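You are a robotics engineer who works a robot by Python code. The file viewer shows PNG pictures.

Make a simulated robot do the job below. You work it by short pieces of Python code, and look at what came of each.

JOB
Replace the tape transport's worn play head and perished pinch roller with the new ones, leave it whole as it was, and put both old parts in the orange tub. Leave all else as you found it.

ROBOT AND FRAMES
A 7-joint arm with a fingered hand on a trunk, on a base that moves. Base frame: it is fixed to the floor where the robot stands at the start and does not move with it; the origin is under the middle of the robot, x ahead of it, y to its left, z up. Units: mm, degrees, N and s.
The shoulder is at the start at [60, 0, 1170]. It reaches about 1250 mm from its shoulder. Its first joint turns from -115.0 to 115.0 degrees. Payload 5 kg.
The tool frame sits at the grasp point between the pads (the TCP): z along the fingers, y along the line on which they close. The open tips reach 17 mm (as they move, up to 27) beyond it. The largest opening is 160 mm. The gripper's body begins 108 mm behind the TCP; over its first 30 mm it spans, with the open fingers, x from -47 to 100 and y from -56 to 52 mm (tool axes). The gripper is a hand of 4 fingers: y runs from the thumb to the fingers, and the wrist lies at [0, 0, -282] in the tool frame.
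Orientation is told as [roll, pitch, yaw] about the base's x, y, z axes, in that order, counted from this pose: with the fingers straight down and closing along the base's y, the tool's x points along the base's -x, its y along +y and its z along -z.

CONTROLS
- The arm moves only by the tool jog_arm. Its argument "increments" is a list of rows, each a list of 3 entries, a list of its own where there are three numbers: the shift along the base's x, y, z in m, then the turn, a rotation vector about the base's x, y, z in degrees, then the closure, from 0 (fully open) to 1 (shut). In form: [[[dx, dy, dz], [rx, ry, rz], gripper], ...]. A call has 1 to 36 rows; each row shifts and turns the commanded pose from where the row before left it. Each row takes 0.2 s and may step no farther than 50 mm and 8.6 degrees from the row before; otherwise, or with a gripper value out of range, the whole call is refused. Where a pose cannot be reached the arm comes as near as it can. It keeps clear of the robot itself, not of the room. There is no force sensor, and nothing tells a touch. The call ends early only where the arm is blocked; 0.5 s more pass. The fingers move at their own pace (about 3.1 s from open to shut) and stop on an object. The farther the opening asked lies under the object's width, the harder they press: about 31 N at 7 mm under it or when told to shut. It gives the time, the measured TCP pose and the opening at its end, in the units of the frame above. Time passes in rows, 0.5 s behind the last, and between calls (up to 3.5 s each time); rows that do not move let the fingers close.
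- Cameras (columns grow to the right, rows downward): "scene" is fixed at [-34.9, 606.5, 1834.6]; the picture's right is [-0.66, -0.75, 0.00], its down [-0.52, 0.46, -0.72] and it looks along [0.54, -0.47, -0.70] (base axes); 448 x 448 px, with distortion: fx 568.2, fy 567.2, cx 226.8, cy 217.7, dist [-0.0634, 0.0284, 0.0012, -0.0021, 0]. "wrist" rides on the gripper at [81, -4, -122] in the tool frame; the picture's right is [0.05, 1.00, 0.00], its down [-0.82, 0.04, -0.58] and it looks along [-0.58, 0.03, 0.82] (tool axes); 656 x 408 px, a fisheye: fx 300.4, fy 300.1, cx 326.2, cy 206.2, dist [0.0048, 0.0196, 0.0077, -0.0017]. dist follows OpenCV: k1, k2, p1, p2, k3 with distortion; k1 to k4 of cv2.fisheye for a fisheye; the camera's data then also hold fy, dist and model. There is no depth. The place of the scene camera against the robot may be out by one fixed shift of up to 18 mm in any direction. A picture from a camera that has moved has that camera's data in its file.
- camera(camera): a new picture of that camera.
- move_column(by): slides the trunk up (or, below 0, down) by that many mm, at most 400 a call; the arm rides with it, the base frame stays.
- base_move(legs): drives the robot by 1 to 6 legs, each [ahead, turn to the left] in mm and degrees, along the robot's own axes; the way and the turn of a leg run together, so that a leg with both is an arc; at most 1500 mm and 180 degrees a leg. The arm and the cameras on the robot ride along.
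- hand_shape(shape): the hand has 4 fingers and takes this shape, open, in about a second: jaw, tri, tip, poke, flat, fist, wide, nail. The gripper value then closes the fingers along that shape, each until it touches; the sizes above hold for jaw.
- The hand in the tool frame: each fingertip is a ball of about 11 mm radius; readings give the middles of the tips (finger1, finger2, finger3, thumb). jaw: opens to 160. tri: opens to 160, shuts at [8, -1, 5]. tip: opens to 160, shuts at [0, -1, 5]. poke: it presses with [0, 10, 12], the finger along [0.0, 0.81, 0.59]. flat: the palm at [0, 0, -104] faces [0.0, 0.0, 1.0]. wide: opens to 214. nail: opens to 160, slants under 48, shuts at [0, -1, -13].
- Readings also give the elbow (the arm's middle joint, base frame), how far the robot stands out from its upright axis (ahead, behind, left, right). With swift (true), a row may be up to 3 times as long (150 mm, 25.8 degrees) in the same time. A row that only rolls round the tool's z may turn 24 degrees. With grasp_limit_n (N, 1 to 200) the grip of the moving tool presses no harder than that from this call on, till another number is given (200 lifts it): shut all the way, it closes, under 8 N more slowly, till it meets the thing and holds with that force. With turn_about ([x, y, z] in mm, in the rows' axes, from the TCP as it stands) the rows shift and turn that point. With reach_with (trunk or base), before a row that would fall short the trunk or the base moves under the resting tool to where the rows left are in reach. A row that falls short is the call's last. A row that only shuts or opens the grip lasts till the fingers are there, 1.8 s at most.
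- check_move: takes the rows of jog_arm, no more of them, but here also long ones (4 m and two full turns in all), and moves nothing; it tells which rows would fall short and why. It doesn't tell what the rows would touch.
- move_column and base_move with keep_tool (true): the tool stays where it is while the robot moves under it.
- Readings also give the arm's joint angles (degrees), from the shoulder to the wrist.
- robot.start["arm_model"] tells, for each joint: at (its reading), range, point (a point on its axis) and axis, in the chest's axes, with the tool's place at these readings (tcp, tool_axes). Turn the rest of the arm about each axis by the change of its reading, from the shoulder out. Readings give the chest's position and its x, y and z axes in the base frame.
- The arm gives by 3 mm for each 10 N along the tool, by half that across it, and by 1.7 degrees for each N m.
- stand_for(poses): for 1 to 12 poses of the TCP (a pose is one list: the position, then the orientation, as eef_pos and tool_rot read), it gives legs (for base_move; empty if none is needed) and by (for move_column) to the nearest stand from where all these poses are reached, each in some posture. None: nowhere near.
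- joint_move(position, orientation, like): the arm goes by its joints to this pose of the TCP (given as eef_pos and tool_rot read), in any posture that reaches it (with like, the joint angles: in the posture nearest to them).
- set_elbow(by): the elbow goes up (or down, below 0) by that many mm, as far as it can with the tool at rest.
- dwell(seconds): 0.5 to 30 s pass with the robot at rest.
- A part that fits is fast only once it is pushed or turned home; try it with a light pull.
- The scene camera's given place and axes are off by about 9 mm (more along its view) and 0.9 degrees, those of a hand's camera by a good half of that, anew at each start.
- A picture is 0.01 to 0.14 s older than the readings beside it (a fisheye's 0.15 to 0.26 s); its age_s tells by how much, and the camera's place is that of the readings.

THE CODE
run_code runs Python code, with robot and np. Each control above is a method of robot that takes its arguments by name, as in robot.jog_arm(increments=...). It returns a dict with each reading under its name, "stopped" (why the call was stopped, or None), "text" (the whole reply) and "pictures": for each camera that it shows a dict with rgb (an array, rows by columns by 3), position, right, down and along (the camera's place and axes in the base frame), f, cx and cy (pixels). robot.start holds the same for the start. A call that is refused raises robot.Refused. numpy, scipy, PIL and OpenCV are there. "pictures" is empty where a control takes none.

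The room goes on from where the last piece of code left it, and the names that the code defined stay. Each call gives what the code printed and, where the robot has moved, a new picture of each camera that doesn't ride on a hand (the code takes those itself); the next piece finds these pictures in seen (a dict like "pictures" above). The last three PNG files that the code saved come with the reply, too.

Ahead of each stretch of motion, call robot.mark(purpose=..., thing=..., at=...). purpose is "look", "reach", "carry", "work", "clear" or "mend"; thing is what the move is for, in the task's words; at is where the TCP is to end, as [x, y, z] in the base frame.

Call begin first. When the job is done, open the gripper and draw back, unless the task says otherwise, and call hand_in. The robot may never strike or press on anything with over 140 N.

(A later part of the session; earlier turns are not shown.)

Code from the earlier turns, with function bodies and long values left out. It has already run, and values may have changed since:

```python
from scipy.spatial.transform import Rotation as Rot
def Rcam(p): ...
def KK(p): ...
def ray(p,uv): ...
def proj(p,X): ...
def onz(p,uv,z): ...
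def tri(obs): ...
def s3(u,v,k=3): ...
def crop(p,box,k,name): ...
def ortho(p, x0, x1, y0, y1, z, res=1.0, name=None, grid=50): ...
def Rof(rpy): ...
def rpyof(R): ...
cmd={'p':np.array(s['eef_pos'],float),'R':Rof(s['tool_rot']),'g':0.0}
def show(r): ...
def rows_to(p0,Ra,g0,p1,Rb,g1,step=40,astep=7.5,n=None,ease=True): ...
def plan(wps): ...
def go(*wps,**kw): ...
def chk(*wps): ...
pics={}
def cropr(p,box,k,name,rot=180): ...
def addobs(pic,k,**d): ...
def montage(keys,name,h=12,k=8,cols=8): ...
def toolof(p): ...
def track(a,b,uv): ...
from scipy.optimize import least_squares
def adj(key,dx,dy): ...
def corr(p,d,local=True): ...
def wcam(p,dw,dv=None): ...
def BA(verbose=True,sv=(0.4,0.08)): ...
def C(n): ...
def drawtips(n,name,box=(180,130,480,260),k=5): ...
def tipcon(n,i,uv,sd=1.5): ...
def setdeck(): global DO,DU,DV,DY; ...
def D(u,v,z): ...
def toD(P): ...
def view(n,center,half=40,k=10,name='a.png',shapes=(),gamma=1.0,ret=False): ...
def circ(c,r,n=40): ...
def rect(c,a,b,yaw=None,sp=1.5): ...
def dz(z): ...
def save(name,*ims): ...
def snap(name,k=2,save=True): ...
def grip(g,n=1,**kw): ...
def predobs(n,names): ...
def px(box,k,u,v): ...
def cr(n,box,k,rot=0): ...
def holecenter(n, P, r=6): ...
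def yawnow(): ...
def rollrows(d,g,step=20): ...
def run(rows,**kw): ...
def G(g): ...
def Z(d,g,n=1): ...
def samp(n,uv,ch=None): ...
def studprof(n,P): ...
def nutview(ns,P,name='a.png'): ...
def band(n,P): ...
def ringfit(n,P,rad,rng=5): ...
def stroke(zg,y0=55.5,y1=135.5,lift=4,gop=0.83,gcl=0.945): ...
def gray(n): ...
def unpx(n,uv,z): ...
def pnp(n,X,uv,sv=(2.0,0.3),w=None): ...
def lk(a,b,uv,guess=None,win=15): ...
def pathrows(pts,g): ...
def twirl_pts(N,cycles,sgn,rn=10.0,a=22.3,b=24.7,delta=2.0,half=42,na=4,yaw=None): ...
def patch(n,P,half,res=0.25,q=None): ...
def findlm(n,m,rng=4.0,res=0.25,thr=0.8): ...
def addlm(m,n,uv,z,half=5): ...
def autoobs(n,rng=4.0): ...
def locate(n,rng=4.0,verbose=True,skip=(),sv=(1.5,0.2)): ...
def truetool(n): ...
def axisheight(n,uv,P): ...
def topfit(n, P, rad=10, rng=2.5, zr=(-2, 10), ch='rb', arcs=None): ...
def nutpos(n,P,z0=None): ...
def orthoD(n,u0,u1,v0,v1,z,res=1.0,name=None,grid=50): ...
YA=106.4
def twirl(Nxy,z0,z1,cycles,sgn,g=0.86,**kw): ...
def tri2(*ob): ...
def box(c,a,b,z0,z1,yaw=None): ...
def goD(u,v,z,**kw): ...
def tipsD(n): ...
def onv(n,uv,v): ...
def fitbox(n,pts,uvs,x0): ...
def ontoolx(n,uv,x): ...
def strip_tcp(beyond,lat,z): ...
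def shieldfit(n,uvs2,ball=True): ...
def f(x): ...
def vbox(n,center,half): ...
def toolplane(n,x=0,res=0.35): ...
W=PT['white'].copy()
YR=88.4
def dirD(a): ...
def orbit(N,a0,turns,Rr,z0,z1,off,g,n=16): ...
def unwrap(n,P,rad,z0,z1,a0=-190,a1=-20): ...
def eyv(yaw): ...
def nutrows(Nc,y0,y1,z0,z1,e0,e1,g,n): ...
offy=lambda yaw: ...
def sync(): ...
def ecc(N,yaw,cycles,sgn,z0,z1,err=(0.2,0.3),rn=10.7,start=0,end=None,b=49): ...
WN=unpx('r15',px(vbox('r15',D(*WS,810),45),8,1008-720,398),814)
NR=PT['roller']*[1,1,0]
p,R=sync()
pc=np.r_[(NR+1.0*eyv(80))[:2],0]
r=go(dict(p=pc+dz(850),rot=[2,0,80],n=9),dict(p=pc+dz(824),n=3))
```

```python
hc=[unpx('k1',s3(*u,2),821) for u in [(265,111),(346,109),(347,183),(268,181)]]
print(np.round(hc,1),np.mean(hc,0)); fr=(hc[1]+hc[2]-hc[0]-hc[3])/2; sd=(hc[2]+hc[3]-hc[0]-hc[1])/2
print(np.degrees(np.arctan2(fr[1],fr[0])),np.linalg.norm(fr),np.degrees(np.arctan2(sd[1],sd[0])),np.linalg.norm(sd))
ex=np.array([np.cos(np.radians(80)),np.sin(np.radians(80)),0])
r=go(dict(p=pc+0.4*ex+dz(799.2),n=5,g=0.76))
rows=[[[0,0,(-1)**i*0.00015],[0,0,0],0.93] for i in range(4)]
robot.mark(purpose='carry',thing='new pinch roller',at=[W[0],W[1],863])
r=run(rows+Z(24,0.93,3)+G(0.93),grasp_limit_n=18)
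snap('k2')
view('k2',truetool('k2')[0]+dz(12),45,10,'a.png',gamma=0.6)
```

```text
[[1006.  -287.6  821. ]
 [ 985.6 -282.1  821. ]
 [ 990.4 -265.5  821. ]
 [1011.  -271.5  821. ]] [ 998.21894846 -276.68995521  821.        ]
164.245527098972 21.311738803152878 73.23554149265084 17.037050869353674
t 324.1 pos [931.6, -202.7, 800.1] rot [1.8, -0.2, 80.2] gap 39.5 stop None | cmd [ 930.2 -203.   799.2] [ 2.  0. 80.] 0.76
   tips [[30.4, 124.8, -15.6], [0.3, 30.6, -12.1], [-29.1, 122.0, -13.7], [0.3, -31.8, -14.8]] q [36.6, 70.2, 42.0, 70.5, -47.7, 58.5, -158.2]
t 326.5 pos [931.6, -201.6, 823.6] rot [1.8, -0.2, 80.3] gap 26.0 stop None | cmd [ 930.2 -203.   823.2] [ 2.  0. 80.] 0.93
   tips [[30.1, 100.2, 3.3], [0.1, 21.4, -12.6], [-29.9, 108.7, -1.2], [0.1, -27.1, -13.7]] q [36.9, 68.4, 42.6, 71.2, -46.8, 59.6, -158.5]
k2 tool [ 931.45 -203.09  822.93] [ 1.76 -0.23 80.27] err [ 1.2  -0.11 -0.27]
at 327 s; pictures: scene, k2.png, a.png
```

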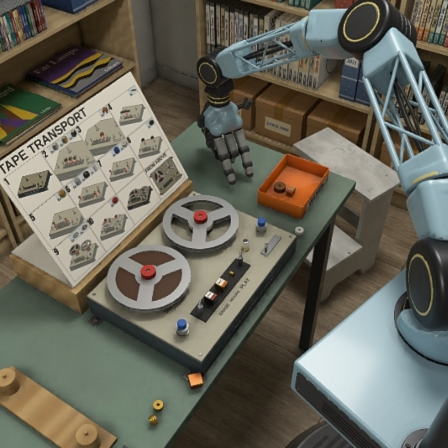

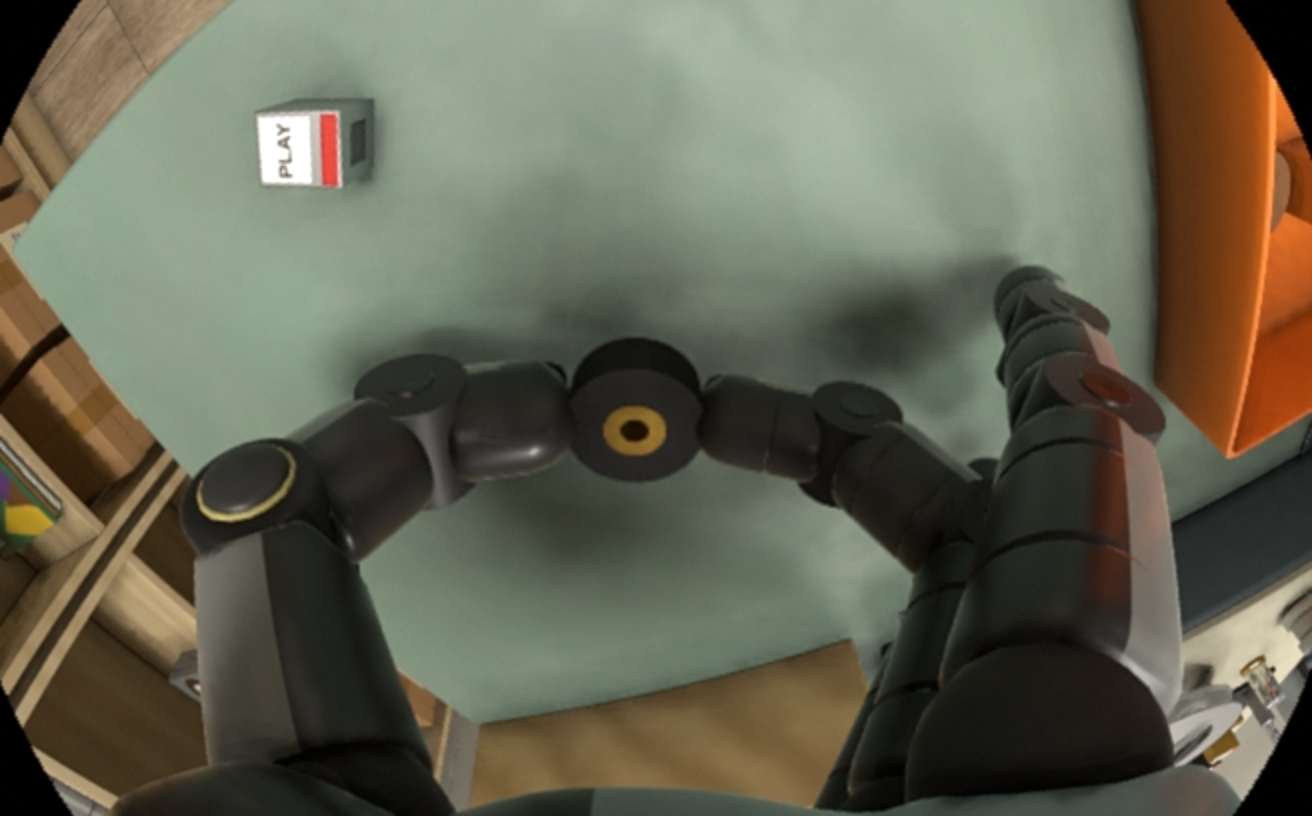

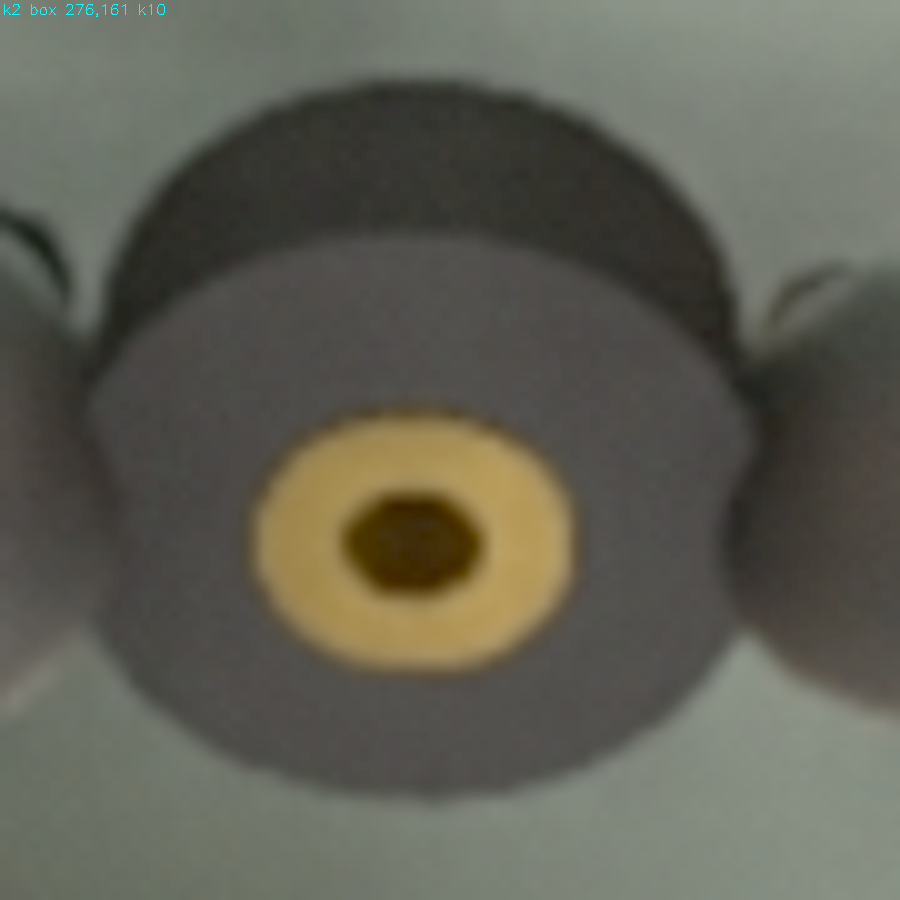

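```python
pc=np.r_[(W+2.0*eyv(YR))[:2],0]
r=go(goD(235,-385,900,n=3,ease=False),goD(150,-305,932,n=4,ease=False),dict(p=pc+dz(930),rot=[2,0,YR],n=9),dict(p=pc+dz(900),n=4)); run(G(0.93)*2)
snap('k3'); locate('k3',rng=5); print(tipsD('k3'),toD(W))
view('k3',truetool('k3')[0]+dz(6),50,9,'a.png',gamma=0.6,shapes=[circ(W,2.5),circ(W-dz(28),2.5)])
```

```text
t 331.4 pos [560.6, -22.6, 900.2] rot [2.0, 0.0, 88.6] gap 24.7 stop None | cmd [561.2 -22.3 900. ] [ 2.   0.  88.4] 0.93
   tips [[29.8, 96.8, 4.3], [-0.1, 23.7, -11.6], [-29.9, 108.7, -1.2], [0.5, -25.8, -14.9]] q [44.5, 34.3, 47.3, 136.8, -52.4, 31.6, -132.3]
t 331.9 pos [560.8, -22.7, 900.5] rot [2.0, 0.0, 88.6] gap 24.7 stop None | cmd [561.2 -22.3 900. ] [ 2.   0.  88.4] 0.93
   tips [[29.8, 96.8, 4.3], [-0.1, 23.7, -11.6], [-29.9, 108.7, -1.2], [0.5, -25.8, -14.9]] q [44.5, 34.3, 47.4, 136.8, -52.4, 31.6, -132.3]
k3 tool [559.79 -23.81 900.59] [ 1.87  0.09 88.61] err [-1.46 -1.53  0.59]
k3 9 marks rms 0.12 true tcp [560.13 -23.09 900.37] [ 1.86  0.09 88.59] true-cmd [-1.12 -0.81  0.37]
[[-53.3, -135.0, 912.7], [-6.2, -150.6, 914.4]] [ -27.91241808 -142.31489822  893.3210336 ]
at 332 s; pictures: scene, k3.png, a.png
```

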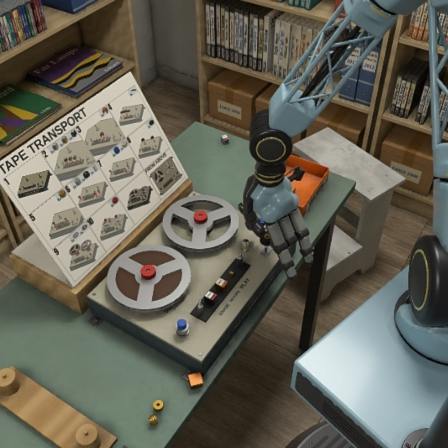

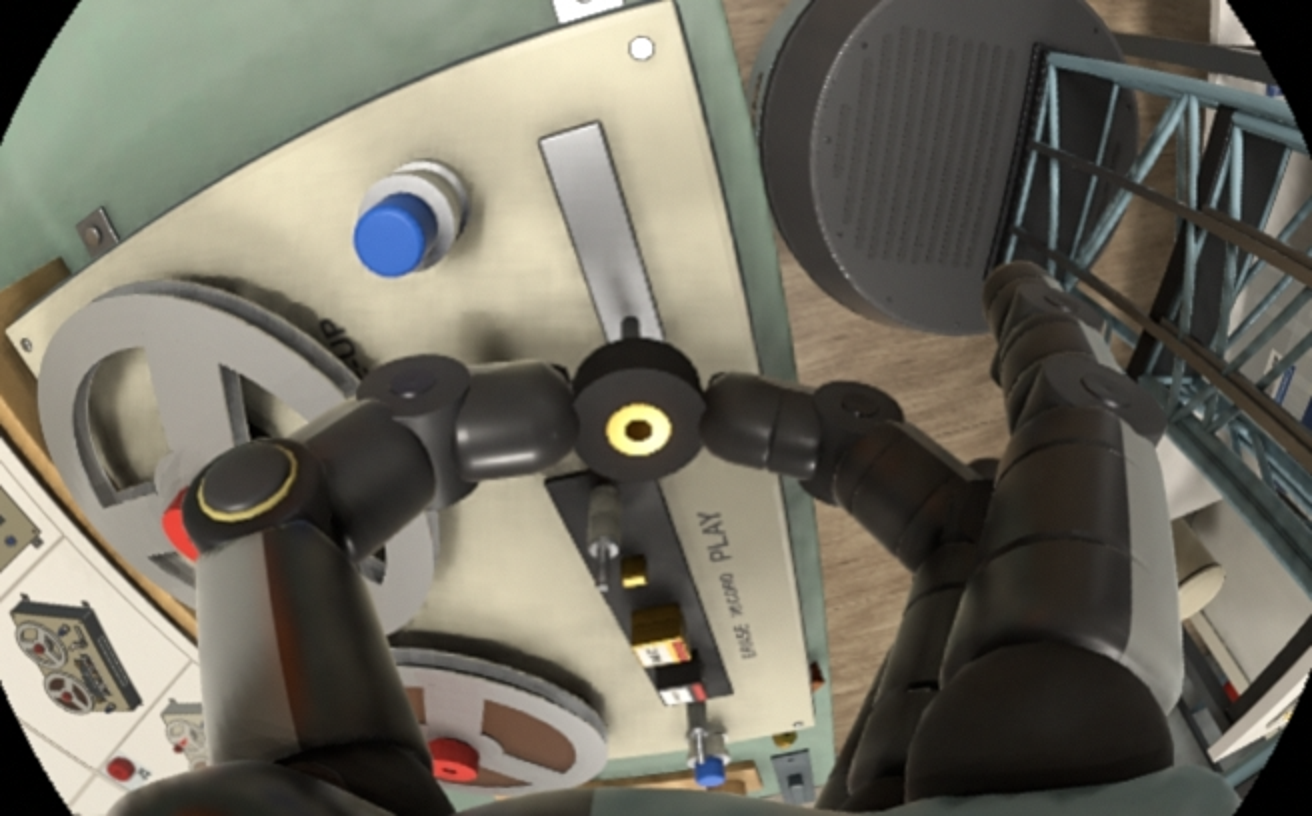

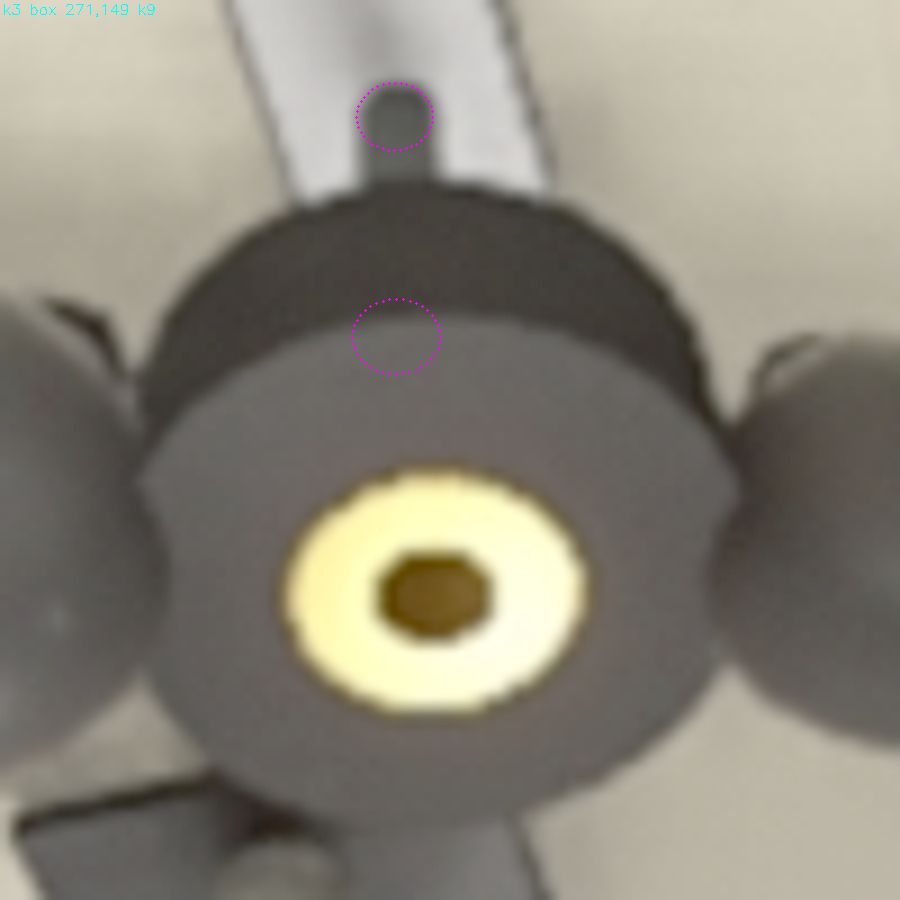

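```python
from scipy.ndimage import map_coordinates, gaussian_filter
def edgefit(n,curves,x0,free=(0,1,2,3,4),prior=None,rng=(3,2,1.2,1.0),extra=None,ch=None,verbose=True):
    # curves(x)-> list of (Nx3 points, Nx3 neighbour points along the curve, polarity or 0)
    q=C(n); im=pics[n]['rgb'].astype(float); im=(im/255)**1.0
    x=np.array(x0,float)
    for rg in rng:
        obs_=[]
        for k,(P,Q,pol) in enumerate(curves(x)):
            uv=proj(q,P); t=proj(q,Q)-uv; t/=np.linalg.norm(t,axis=1)[:,None]; nr=np.c_[t[:,1],-t[:,0]]
            s=np.arange(-rg-1,rg+1.01,0.1)
            prof=np.zeros((len(P),len(s),3))
            for dt in(-1,0,1):
                S=uv[:,None]+s[None,:,None]*nr[:,None]+dt*t[:,None]
                for c in range(3): prof[...,c]+=map_coordinates(im[...,c],[S[...,1],S[...,0]],order=3,mode='nearest')/3
            d=np.linalg.norm(prof[:,14:]-prof[:,:-14],axis=2); sc=s[7:-7]
            i=d.argmax(1); w=d.max(1); ok=(i>0)&(i<len(sc)-1)&(w>0.035)
            obs_.append((uv+sc[i][:,None]*nr,nr,ok))
        def f(y):
            xx=x.copy(); xx[list(free)]=y; e=[]
            for (P,Q,pol),(U,nr,ok) in zip(curves(xx),obs_): e+=list((((proj(q,P)-U)*nr).sum(1))[ok])
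            if prior is not None: e+=list(prior(xx))
            return np.array(e)
        so=least_squares(f,x[list(free)],loss='soft_l1',f_scale=0.25); x[list(free)]=so.x
    if verbose:
        J=so.jac; sd=np.sqrt(np.diag(np.linalg.pinv(J.T@J)))*np.sqrt(np.mean(so.fun**2))
        print(n,'n',len(so.fun),'rms %.2f'%np.sqrt(np.mean(so.fun**2)),'sd',np.round(sd,2))
    return x
def cylcurves(n,specs):
    cam=C(n)['position']
    def cv(x):
        Rm=Rot.from_rotvec([x[3],x[4],0],degrees=True); a0=np.arctan2(cam[1]-x[1],cam[0]-x[0]); out=[]
        for r_,z_,arcs in specs(x):
            A=a0+np.radians(np.concatenate([np.arange(a,b+.1,4) for a,b in arcs]))
            mk=lambda A: Rm.apply(np.c_[r_*np.cos(A),r_*np.sin(A),np.full(len(A),z_)])+x[:3]
            out.append((mk(A),mk(A+0.01),0))
        return out
    return cv
rollspec=lambda x:[(x[5],0,[(-56,56),(130,230)]),(x[5],-x[6],[(-70,70)]),(x[7],x[8],[(-100,100)])]
for n,z in(('r16',879.5),('r17',879.5)):
    x=edgefit(n,cylcurves(n,rollspec),[W[0],W[1],z,0,0,16,14,7.3,0.3],free=(0,1,5,6,7,8)); print(np.round(x[:2]-W[:2],2),np.round(x[2:],2))
    x=edgefit(n,cylcurves(n,rollspec),[W[0],W[1],z,0,0,16,14,7.3,0.3],free=(0,1,2,3,4,6,7,8)); print(np.round(x[:2]-W[:2],2),np.round(x[2:],2))
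x=edgefit('k1',cylcurves('k1',rollspec),[NR[0],NR[1]+1,815,0,0,16,14,7.3,0.3],free=(0,1,5,6,7,8)); print(np.round(x,2))
```

```text
r16 n 142 rms 0.18 sd [0.01 0.02 0.02 0.08 0.02 0.08]
[-0.36  0.11] [879.5    0.     0.    16.    13.49   7.07   0.9 ]
r16 n 142 rms 0.17 sd [0.01 0.15 0.25 0.24 0.13 0.18 0.02 0.09]
[-0.37  0.26] [ 8.7924e+02  3.4000e-01 -4.4000e-01  1.6000e+01  1.3690e+01  7.0800e+00
  9.7000e-01]
r17 n 142 rms 0.18 sd [0.01 0.02 0.01 0.06 0.02 0.06]
[0.17 0.94] [8.795e+02 0.000e+00 0.000e+00 1.610e+01 1.393e+01 7.080e+00 8.000e-01]
r17 n 142 rms 0.17 sd [0.01 0.14 0.2  0.19 0.12 0.14 0.02 0.06]
[0.17 0.6 ] [ 8.7994e+02  2.4000e-01 -1.8000e-01  1.6000e+01  1.3990e+01  7.0500e+00
  8.5000e-01]
k1 n 141 rms 0.15 sd [0.01 0.02 0.01 0.07 0.02 0.06]
[ 9.3140e+02 -2.0231e+02  8.1500e+02  0.0000e+00  0.0000e+00  1.6190e+01
  1.3520e+01  7.1500e+00  8.1000e-01]
at 332 s; pictures: none, as the robot has not moved
```

```python
np.set_printoptions(suppress=True)
def rollfit(n,show_=True):
    t,R=truetool(n); c=t+R@np.array([0,-1.3,-15.2])
    x=edgefit(n,cylcurves(n,rollspec),[*c,0,0,16,13.9,7.06,0.85],free=(0,1,2,3,4),rng=(4,3,2,1.2,1.0))
    Rm=Rot.from_rotvec([x[3],x[4],0],degrees=True); bot=x[:3]+Rm.apply([0,0,-14])
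    print(' top',np.round(x[:3],2),'tilt',np.round(x[3:5],2),'bottom',np.round(bot,2),'top in tool',np.round(R.T@(x[:3]-t),2))
    return x,bot
xr,bot=rollfit('k3'); rollfit('k2')
# pin tip (bright disc) and foot
for n in('r16','r17'):
    x=edgefit(n,cylcurves(n,lambda x:[(x[5],0,[(-180,176)])]),[W[0],W[1],894,0,0,2.1],free=(0,1,5)); print(n,'tip@894',np.round(x[:2],2),x[5].round(2))
for n in('r18','k3'):
    x=edgefit(n,cylcurves(n,lambda x:[(2.5,0,[(-88,88)])]),[W[0],W[1],865,0,0],free=(0,1)); print(n,'foot@865',np.round(x[:2],2))
for n in('r1','r2','r3','r6','r12'):
    z=893.5 if n!='r12' else 896.3
    x=edgefit(n,cylcurves(n,lambda x:[(x[5],0,[(-180,176)])]),[W[0],W[1],z,0,0,3.1],free=(0,1,5),rng=(1.5,1),verbose=False); print(n,'hole',np.round(x[:2],2),x[5].round(2))
print(W)
```

```text
k3 n 138 rms 0.23 sd [0.02 0.08 0.12 0.13 0.16]
 top [561.45 -21.47 916.23] tilt [ 0.62 -1.39] bottom [561.79 -21.32 902.23] top in tool [ -1.62  -0.77 -15.89]
k2 n 142 rms 0.13 sd [0.01 0.04 0.06 0.06 0.08]
 top [ 933.76 -202.    839.18] tilt [0.53 1.64] bottom [ 933.35 -201.87  825.19] top in tool [ -1.52  -1.59 -16.31]
r16 n 90 rms 0.07 sd [0.01 0.01 0.  ]
r16 tip@894 [562.92 -22.19] 2.04
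r17 n 90 rms 0.10 sd [0.01 0.01 0.01]
r17 tip@894 [562.93 -22.09] 2.03
r18 n 45 rms 0.11 sd [0.02 0.02]
r18 foot@865 [563.45 -22.2 ]
k3 n 45 rms 0.14 sd [0.02 0.02]
k3 foot@865 [563.03 -22.26]
r1 hole [563.14 -22.22] 3.2
r2 hole [563.02 -21.98] 3.22
r3 hole [562.95 -21.95] 3.18
r6 hole [563.25 -21.74] 3.22
r12 hole [562.96 -22.33] 3.22
[563.2456024  -22.33177327 893.3210336 ]
at 332 s; pictures: none, as the robot has not moved
```

```python
PIN=np.array([563.05,-22.15,894.0])
def adjust(dp,rv=(0,0,0),n=2,g=None,hold=2):
    g=cmd['g'] if g is None else g
    return run([[list(np.array(dp)/1000/n),list(np.array(rv,float)/n),float(g)] for i in range(n)]+G(g)*hold)
d=PIN-bot; d[2]=895.6-bot[2]
adjust(d,[-0.6,1.2,0],2)
snap('k4',save=False); locate('k4'); xr,bot=rollfit('k4'); print('off',np.round(bot-PIN,2))
```

```text
t 333.0 pos [561.6, -22.7, 894.4] rot [3.3, 0.6, 88.6] gap 24.7 stop None | cmd [562.5 -23.1 893.4] [ 3.2  0.6 88.4] 0.93
   tips [[29.8, 96.8, 4.3], [-0.1, 23.7, -11.6], [-29.9, 108.7, -1.2], [0.5, -25.8, -14.9]] q [43.5, 35.6, 46.7, 135.7, -52.3, 33.1, -132.3]
k4 tool [562.18 -22.98 893.95] [ 3.31  0.58 88.65] err [-0.33  0.13  0.59]
k4 8 marks rms 0.16 true tcp [561.42 -23.49 894.38] [ 3.3   0.6  88.63] true-cmd [-1.09 -0.38  1.02]
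k4 n 135 rms 0.22 sd [0.02 0.07 0.12 0.13 0.15]
 top [563.12 -21.66 910.03] tilt [-0.03  0.15] bottom [563.08 -21.67 896.03] top in tool [ -1.7   -0.75 -15.74]
off [0.03 0.48 2.03]
at 333 s; pictures: scene
```

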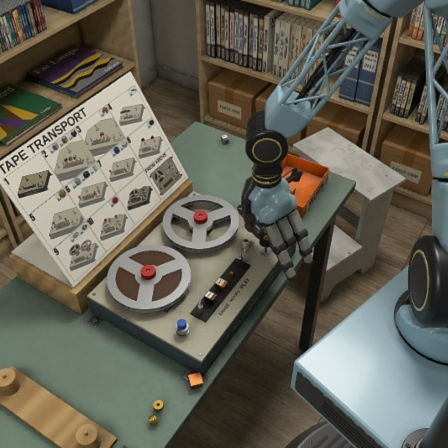

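```python
robot.mark(purpose='carry',thing='new pinch roller',at=[PIN[0],PIN[1],863.5])
r=run([[[0,-0.0004,-0.001],[0,0,0],0.93]]+Z(-6,0.93,3)+G(0.93))
snap('k5',save=False); locate('k5'); xr,bot=rollfit('k5'); print('off',np.round(bot-PIN,2))
view('k5',truetool('k5')[0]+dz(6),50,9,'a.png',gamma=0.6)
```

```text
t 334.1 pos [562.1, -23.4, 886.2] rot [3.3, 0.6, 88.6] gap 24.5 stop None | cmd [562.5 -23.5 886.4] [ 3.2  0.6 88.4] 0.93
   tips [[29.8, 96.8, 4.3], [-0.1, 23.7, -11.6], [-29.9, 108.7, -1.2], [0.5, -25.8, -14.9]] q [42.7, 36.3, 45.5, 135.7, -53.5, 32.5, -131.4]
k5 tool [562.5  -22.96 888.06] [ 3.32  0.43 88.61] err [-0.    0.54  1.69]
k5 7 marks rms 0.15 true tcp [561.07 -23.93 888.59] [ 3.2   0.64 88.56] true-cmd [-1.44 -0.43  2.23]
k5 n 135 rms 0.19 sd [0.02 0.06 0.1  0.11 0.14]
 top [562.68 -22.19 904.55] tilt [ 1.58 -0.01] bottom [562.68 -21.81 890.56] top in tool [ -1.6   -0.67 -16.04]
off [-0.37  0.34 -3.44]
at 334 s; pictures: scene, a.png
```

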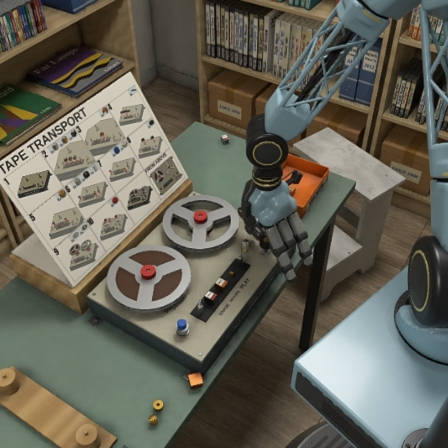

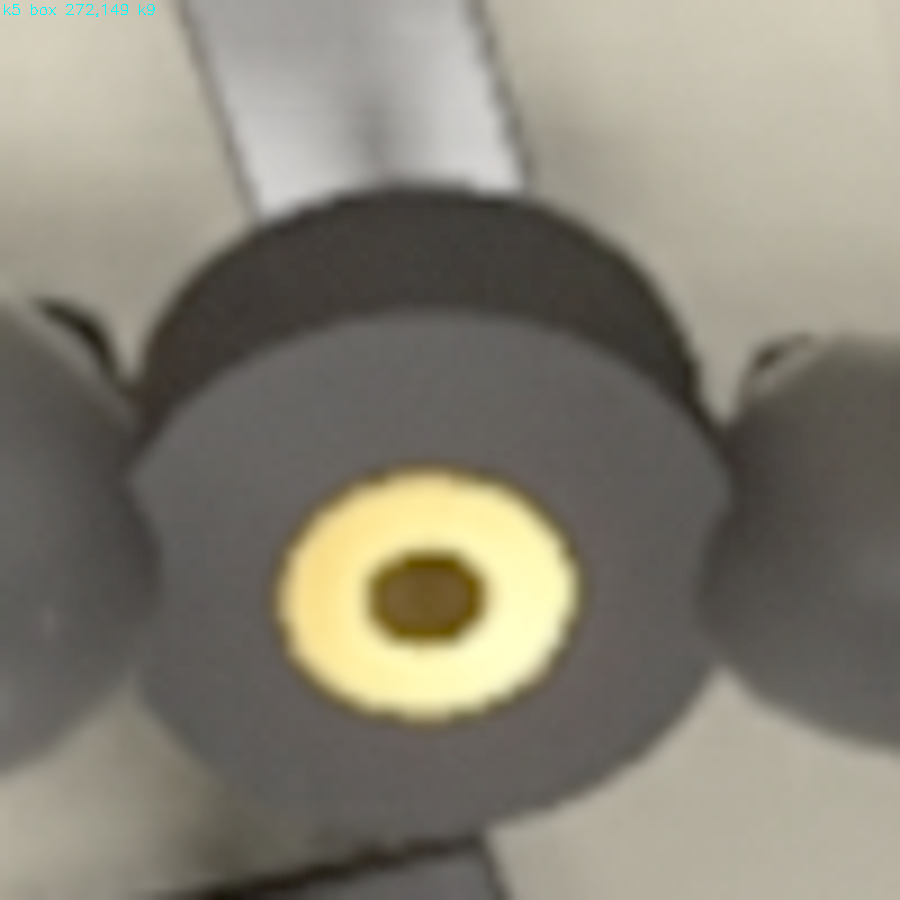

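```python
r=go(dict(p=cmd['p']*[1,1,0]+np.array([0.4,0,861.3]),n=7,ease=False)); run(G(0.93)*2)
snap('k6',save=False); locate('k6'); xr,bot=rollfit('k6'); print('off',np.round(bot-PIN,2))
view('k6',truetool('k6')[0]+dz(10),50,9,'a.png',gamma=0.6,shapes=[circ(PIN,2.05)])
```

```text
t 335.9 pos [563.0, -23.3, 862.2] rot [3.2, 0.7, 88.7] gap 24.8 stop None | cmd [562.9 -23.5 861.3] [ 3.2  0.6 88.4] 0.93
   tips [[29.1, 95.4, 4.1], [-0.1, 23.7, -11.6], [-29.9, 108.7, -1.2], [0.5, -25.8, -14.9]] q [39.5, 38.5, 41.6, 135.6, -57.7, 30.1, -127.8]
t 336.4 pos [563.0, -23.3, 862.2] rot [3.2, 0.7, 88.7] gap 24.8 stop None | cmd [562.9 -23.5 861.3] [ 3.2  0.6 88.4] 0.93
   tips [[29.1, 95.4, 4.1], [-0.1, 23.7, -11.6], [-29.9, 108.7, -1.2], [0.5, -25.8, -14.9]] q [39.5, 38.4, 41.6, 135.6, -57.7, 30.1, -127.8]
k6 tool [563.32 -24.27 863.54] [ 3.15  0.56 88.71] err [ 0.41 -0.76  2.24]
k6 8 marks rms 0.24 true tcp [561.87 -23.96 862.8 ] [ 3.06  0.78 88.64] true-cmd [-1.04 -0.46  1.5 ]
k6 n 140 rms 0.19 sd [0.02 0.06 0.09 0.1  0.13]
 top [563.23 -21.86 879.29] tilt [0.48 0.  ] bottom [563.23 -21.74 865.29] top in tool [ -1.91  -0.43 -16.57]
off [  0.18   0.41 -28.71]
at 336 s; pictures: scene, a.png
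```

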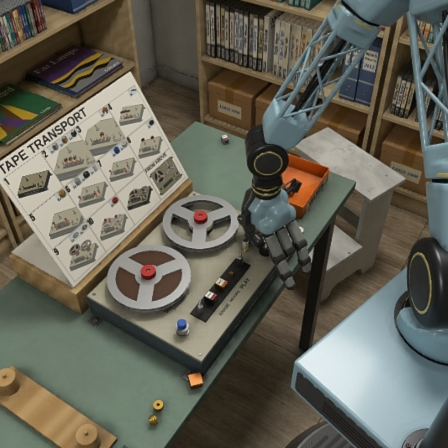

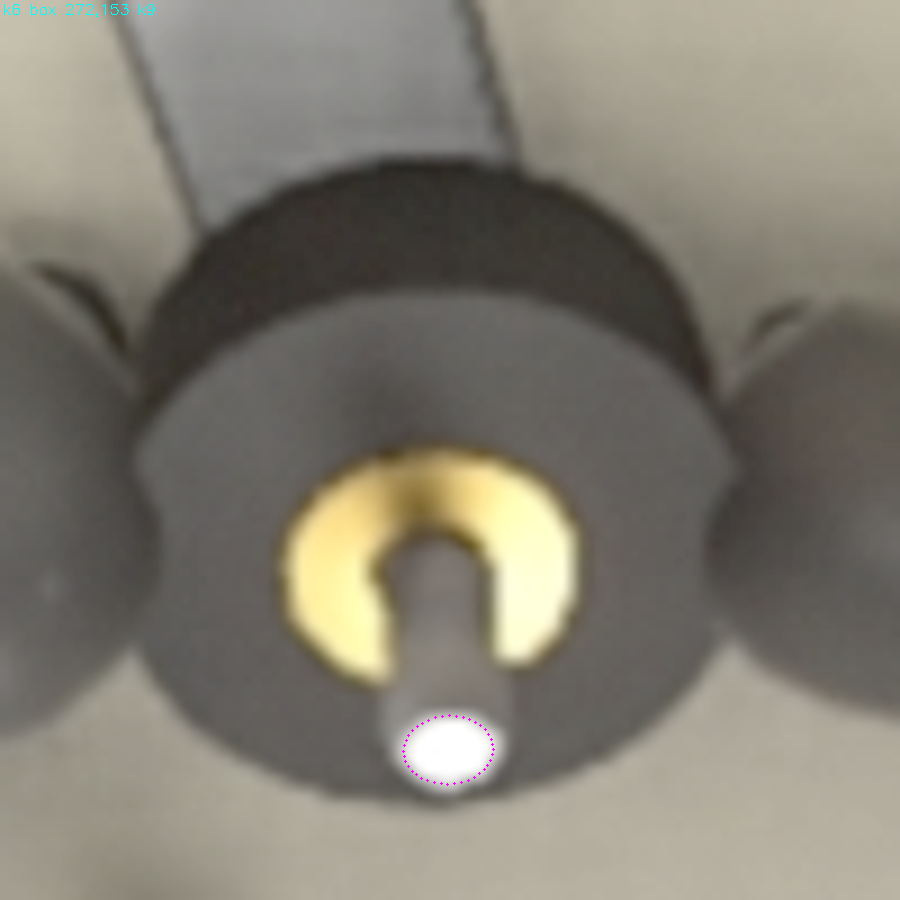

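```python
robot.mark(purpose='clear',thing='new pinch roller',at=[PIN[0],PIN[1],905])
r=run(G(0.83)+G(0.745)+Z(18,0.745,3))
robot.mark(purpose='reach',thing='white nut of the pinch roller',at=[WN[0],WN[1],799])
pc=np.r_[(WN+1.0*eyv(YA))[:2],0]+np.array([0.5,0.4,0])
r=go(dict(p=cmd['p']*[1,1,0]+dz(908),n=2,ease=False),goD(-42,-268,905,rot=[2,0,102],g=0.78,n=5,ease=False),dict(p=pc+dz(860),rot=[1.5,0,YA],g=0.79,n=3,ease=False),dict(p=pc+dz(822),n=4)); run(G(0.79))
snap('k7'); 
nutspec=lambda x:[(x[5],0,[(-52,52),(130,230)]),(x[5],-x[6],[(-60,60)]),(x[7],0,[(-180,176)])]
x=edgefit('k7',cylcurves('k7',nutspec),[*WN,0,0,10.7,10,3.2],free=(0,1,5,6,7),rng=(4,3,2,1.2,1)); print(np.round(x,2),WN)
t,R=truetool('k7'); print('nut in tool',R.T@(x[:3]-t))
view('k7',WN,45,10,'a.png',shapes=[c[0] for c in cylcurves('k7',nutspec)(x)])
```

```text
t 338.9 pos [564.2, -24.2, 879.4] rot [3.3, 0.5, 88.6] gap 40.7 stop None | cmd [562.9 -23.5 879.3] [ 3.2  0.6 88.4] 0.745
   tips [[29.3, 124.0, -14.0], [-0.9, 30.7, -11.6], [-29.8, 124.0, -15.1], [0.4, -34.1, -14.2]] q [41.6, 36.9, 44.3, 135.5, -54.6, 31.8, -130.5]
t 342.2 pos [594.0, -168.5, 820.7] rot [1.6, 0.1, 106.3] gap 35.2 stop None | cmd [ 592.8 -169.   822. ] [  1.5   0.  106.4] 0.79
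   tips [[29.5, 124.5, -15.0], [-0.3, 27.2, -11.7], [-29.8, 124.9, -15.1], [-0.1, -29.8, -14.3]] q [54.8, 46.7, 40.8, 128.2, -66.4, 32.5, -157.0]
t 342.7 pos [593.8, -168.7, 821.1] rot [1.6, 0.2, 106.2] gap 35.2 stop None | cmd [ 592.8 -169.   822. ] [  1.5   0.  106.4] 0.79
   tips [[29.5, 124.5, -15.0], [-0.3, 27.2, -11.7], [-29.8, 124.9, -15.1], [-0.1, -29.8, -14.3]] q [54.8, 46.6, 40.8, 128.2, -66.4, 32.5, -156.9]
k7 tool [ 594.1  -169.99  821.58] [  1.54   0.2  106.19] err [ 1.33 -1.04 -0.42]
k7 n 174 rms 0.13 sd [0.01 0.01 0.01 0.05 0.01]
[ 594.77 -171.3   814.      0.      0.     10.66   -0.07    3.17] [ 593.22107384 -169.06831602  814.        ]
nut in tool [ 1.4230359  -0.48828089  7.57379434]
at 343 s; pictures: scene, k7.png, a.png
```

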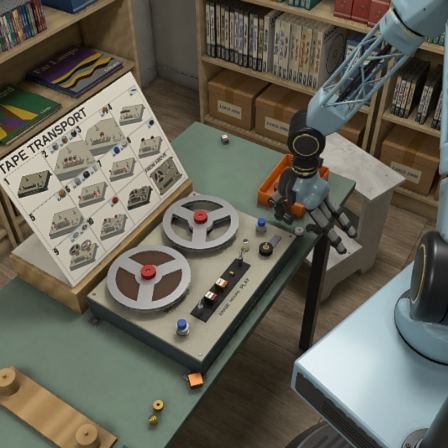

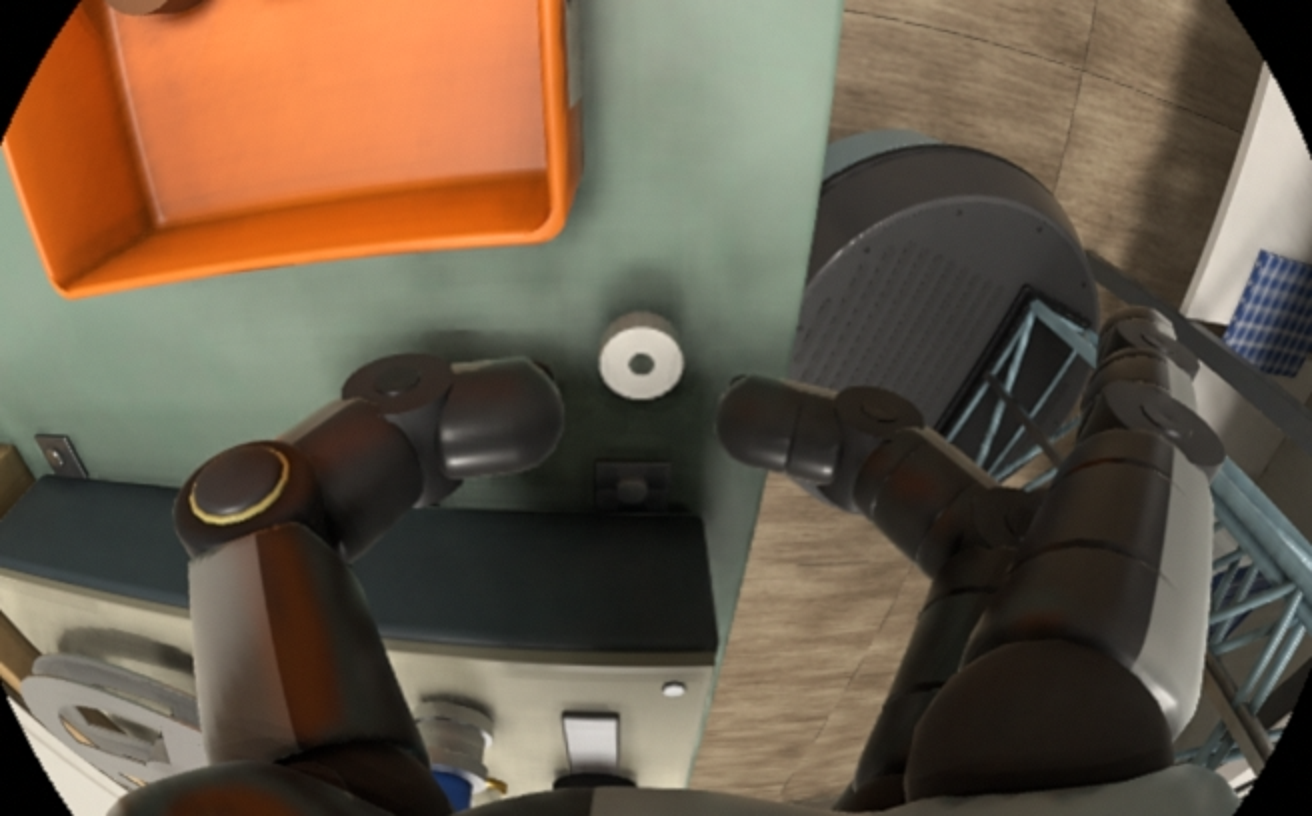

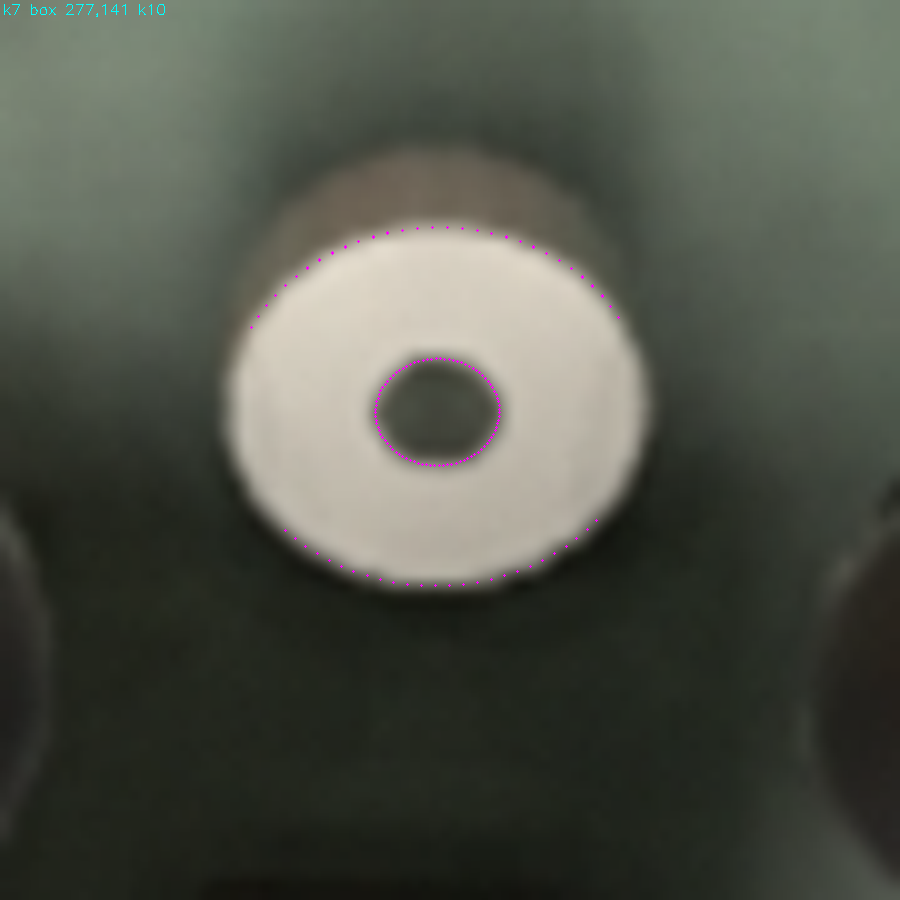

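```python
r=go(dict(p=cmd['p']*[1,1,0]+np.array([0.2,-1.5,799.0]),n=5,g=0.81))
r=run(G(0.96),grasp_limit_n=18)
snap('k8',save=False)
robot.mark(purpose='carry',thing='white nut of the pinch roller',at=[PIN[0],PIN[1],881])
pc=np.r_[(PIN+1.3*eyv(99))[:2],0]+np.array([0.9,0.4,0])
r=go(dict(p=cmd['p']+dz(24),n=3,ease=False),goD(-42,-285,900,n=3,ease=False),goD(-38,-230,915,n=2,ease=False),dict(p=pc+dz(912),rot=[1.5,0,99],n=5),dict(p=pc+dz(897),n=3)); run(G(0.96)*2)
snap('k9'); locate('k9',rng=5)
def nutfit(n,rad=10.68,hole=3.18,h=13,top=(0,-1.3,-15),kn=9.3,bott=True):
    t,R=truetool(n); c=t+R@np.array(top)
    s1=lambda x:[(hole,0,[(-180,176)])]
    x=edgefit(n,cylcurves(n,s1),[*c,0,0],free=(0,1),rng=(4,3,2),verbose=False)
    s2=lambda x:[(rad,0,[(-50,50),(134,226)]),(hole,0,[(-180,176)])]
    x=edgefit(n,cylcurves(n,s2),x,free=(0,1,2,3,4),rng=(2,1.2,1.0))
    Rm=Rot.from_rotvec([x[3],x[4],0],degrees=True); bot=x[:3]+Rm.apply([0,0,-h])
    print(' top',np.round(x[:3],2),'tilt',np.round(x[3:5],2),'bottom',np.round(bot,2),'top in tool',np.round(R.T@(x[:3]-t),2))
    return x,bot
for n in('r12','k8','k9'): xr,bot=nutfit(n)
print('off',np.round(bot-PIN,2))
Rm=Rot.from_rotvec([xr[3],xr[4],0],degrees=True)
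view('k9',truetool('k9')[0]+dz(6),45,10,'a.png',shapes=[Rm.apply(circ(dz(z),r_))+xr[:3] for z,r_ in((0,10.68),(0,3.18),(-9.5,10.68))]+[circ(PIN,2.05)])
```

```text
t 344.4 pos [593.4, -170.8, 799.5] rot [1.5, 0.2, 106.2] gap 30.7 stop None | cmd [ 593.  -170.5  799. ] [  1.5   0.  106.4] 0.81
   tips [[29.5, 124.5, -15.0], [0.3, 25.5, -12.1], [-29.8, 124.9, -15.1], [0.0, -28.3, -14.9]] q [52.9, 48.6, 38.0, 127.7, -69.6, 30.7, -154.4]
t 345.7 pos [593.3, -170.9, 799.3] rot [1.6, 0.2, 106.1] gap 17.1 stop None | cmd [ 593.  -170.5  799. ] [  1.5   0.  106.4] 0.96
   tips [[29.7, 108.1, -3.3], [-0.4, 16.6, -13.1], [-30.1, 108.0, -2.3], [0.8, -21.1, -15.5]] q [52.9, 48.6, 38.0, 127.7, -69.6, 30.8, -154.4]
k8 tool [ 591.37 -169.76  799.21] [  1.6    0.18 106.34] err [-1.59  0.69  0.21]
t 349.8 pos [562.4, -23.8, 897.9] rot [1.4, 0.0, 99.1] gap 16.5 stop None | cmd [562.7 -22.  897. ] [ 1.5  0.  99. ] 0.96
   tips [[29.7, 96.2, 4.3], [-0.4, 16.6, -13.1], [-30.0, 95.6, 3.1], [0.8, -21.1, -15.5]] q [45.6, 35.5, 48.7, 136.8, -55.5, 32.2, -140.0]
t 350.2 pos [562.1, -23.8, 898.2] rot [1.5, -0.2, 99.3] gap 16.5 stop None | cmd [562.7 -22.  897. ] [ 1.5  0.  99. ] 0.96
   tips [[29.7, 96.2, 4.3], [-0.4, 16.6, -13.1], [-30.0, 95.6, 3.1], [0.8, -21.1, -15.5]] q [45.6, 35.5, 48.7, 136.9, -55.5, 32.2, -140.0]
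k9 tool [562.77 -23.43 896.3 ] [ 1.45 -0.11 99.18] err [ 0.1  -1.47 -0.7 ]
k9 5 marks rms 0.05 true tcp [561.94 -23.2  896.99] [ 1.4  -0.07 99.2 ] true-cmd [-0.73 -1.25 -0.01]
r12 n 140 rms 0.13 sd [0.02 0.22 0.31 0.29 0.2 ]
 top [562.95 -22.36 896.36] tilt [-0.32 -0.2 ] bottom [563.   -22.43 883.36] top in tool [ -1.1   -0.35 -15.88]
k8 n 140 rms 0.17 sd [0.11 0.31 0.46 0.4  0.32]
 top [ 593.25 -170.33  816.72] tilt [-1.29  1.22] bottom [ 592.97 -170.62  803.72] top in tool [  1.13  -1.15 -17.54]
k9 n 140 rms 0.12 sd [0.04 0.2  0.28 0.26 0.18]
 top [563.67 -23.8  913.82] tilt [-1.41  0.89] bottom [563.47 -24.12 900.82] top in tool [  0.84  -1.21 -16.86]
off [ 0.42 -1.97  6.82]
at 350 s; pictures: scene, k9.png, a.png
```

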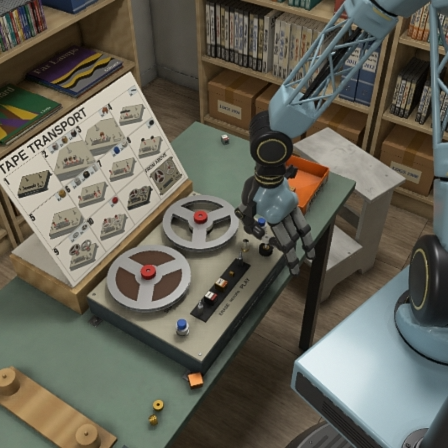

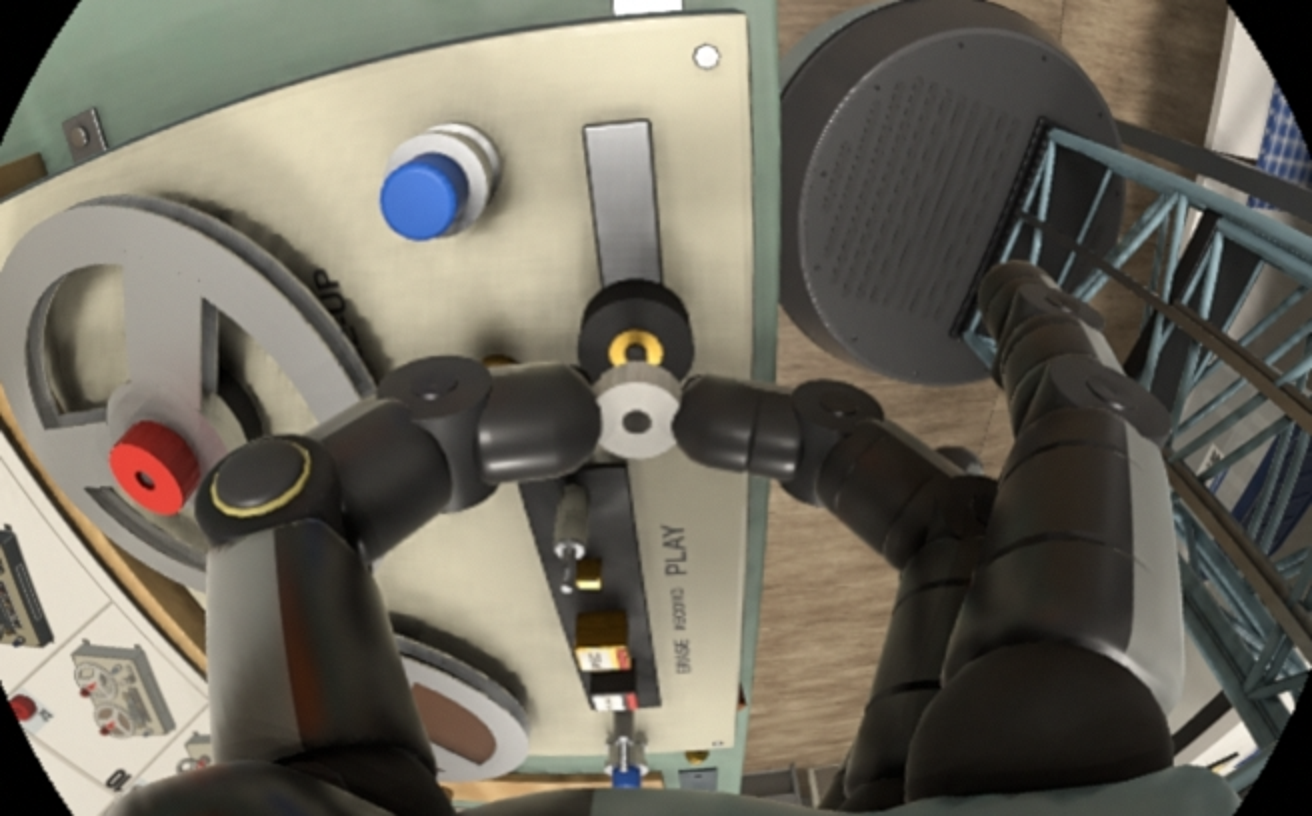

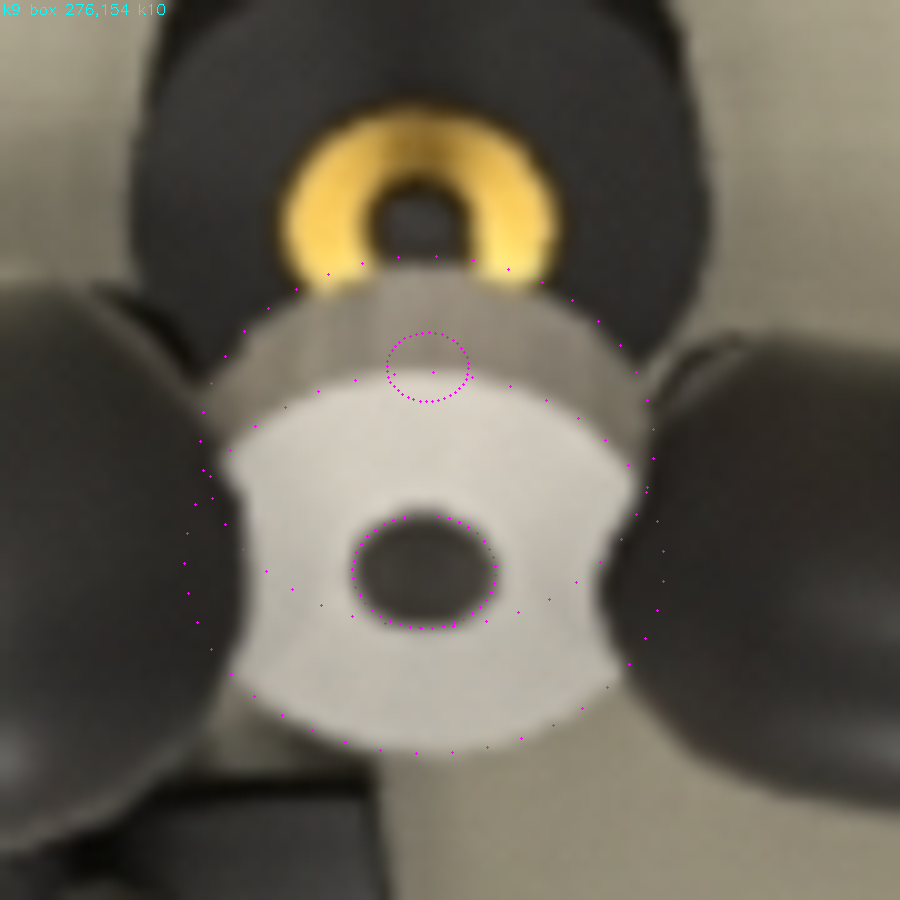

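```python
r=run([[[-0.00035,0.00155,-0.003],[0.4,-0.3,0],0.96]]+Z(-2,0.96,1)+G(0.96))
snap('k10',save=False); locate('k10'); xr,bot=nutfit('k10'); print('off',np.round(bot-PIN,2))
```

```text
t 351.1 pos [560.7, -20.9, 892.1] rot [1.2, -0.4, 99.3] gap 16.5 stop None | cmd [562.3 -20.4 892. ] [ 1.1 -0.3 99. ] 0.96
   tips [[29.7, 96.2, 4.3], [-0.4, 16.6, -13.1], [-30.0, 95.6, 3.1], [0.8, -21.1, -15.5]] q [45.0, 35.8, 48.0, 137.1, -56.5, 31.2, -139.1]
k10 tool [561.92 -21.21 892.7 ] [ 1.14 -0.41 99.26] err [-0.4  -0.81  0.7 ]
k10 6 marks rms 0.25 true tcp [561.84 -21.34 892.26] [ 1.08 -0.32 99.16] true-cmd [-0.48 -0.94  0.26]
k10 n 140 rms 0.15 sd [0.05 0.27 0.37 0.33 0.25]
 top [563.53 -22.27 909.39] tilt [-1.37  0.7 ] bottom [563.38 -22.58 896.39] top in tool [  1.08  -1.2  -17.16]
off [ 0.33 -0.43  2.39]
at 351 s; pictures: scene
```

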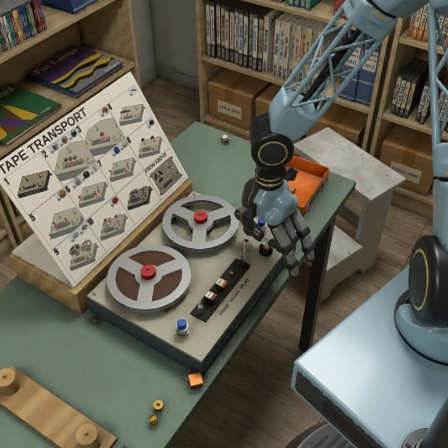

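```python
r=run([[[-0.00025,0,-0.002],[0,0,0],0.96]]+Z(-6,0.96,3)+G(0.96)*2)
snap('k11',save=False); locate('k11'); xr,bot=nutfit('k11'); print('off',np.round(bot-PIN,2))
view('k11',truetool('k11')[0]+dz(10),45,10,'a.png')
```

```text
t 352.4 pos [562.4, -20.2, 883.2] rot [1.1, -0.4, 99.3] gap 15.8 stop None | cmd [562.1 -20.4 884. ] [ 1.1 -0.3 99. ] 0.96
   tips [[29.4, 94.7, 4.0], [0.2, 17.8, -11.4], [-30.7, 95.2, 5.0], [0.7, -20.8, -15.9]] q [43.8, 36.6, 46.5, 137.1, -58.0, 30.4, -137.7]
k11 tool [562.94 -20.73 883.34] [ 1.14 -0.37 99.11] err [ 0.87 -0.33 -0.66]
k11 5 marks rms 0.25 true tcp [561.89 -20.65 884.87] [ 1.05 -0.3  99.11] true-cmd [-0.18 -0.24  0.87]
k11 n 140 rms 0.14 sd [0.05 0.25 0.34 0.27 0.18]
 top [562.19 -19.99 899.4 ] tilt [-5.02 -5.24] bottom [563.37 -21.13 886.51] top in tool [ -0.68  -0.13 -14.54]
off [ 0.32  1.02 -7.49]
at 352 s; pictures: scene, a.png
```

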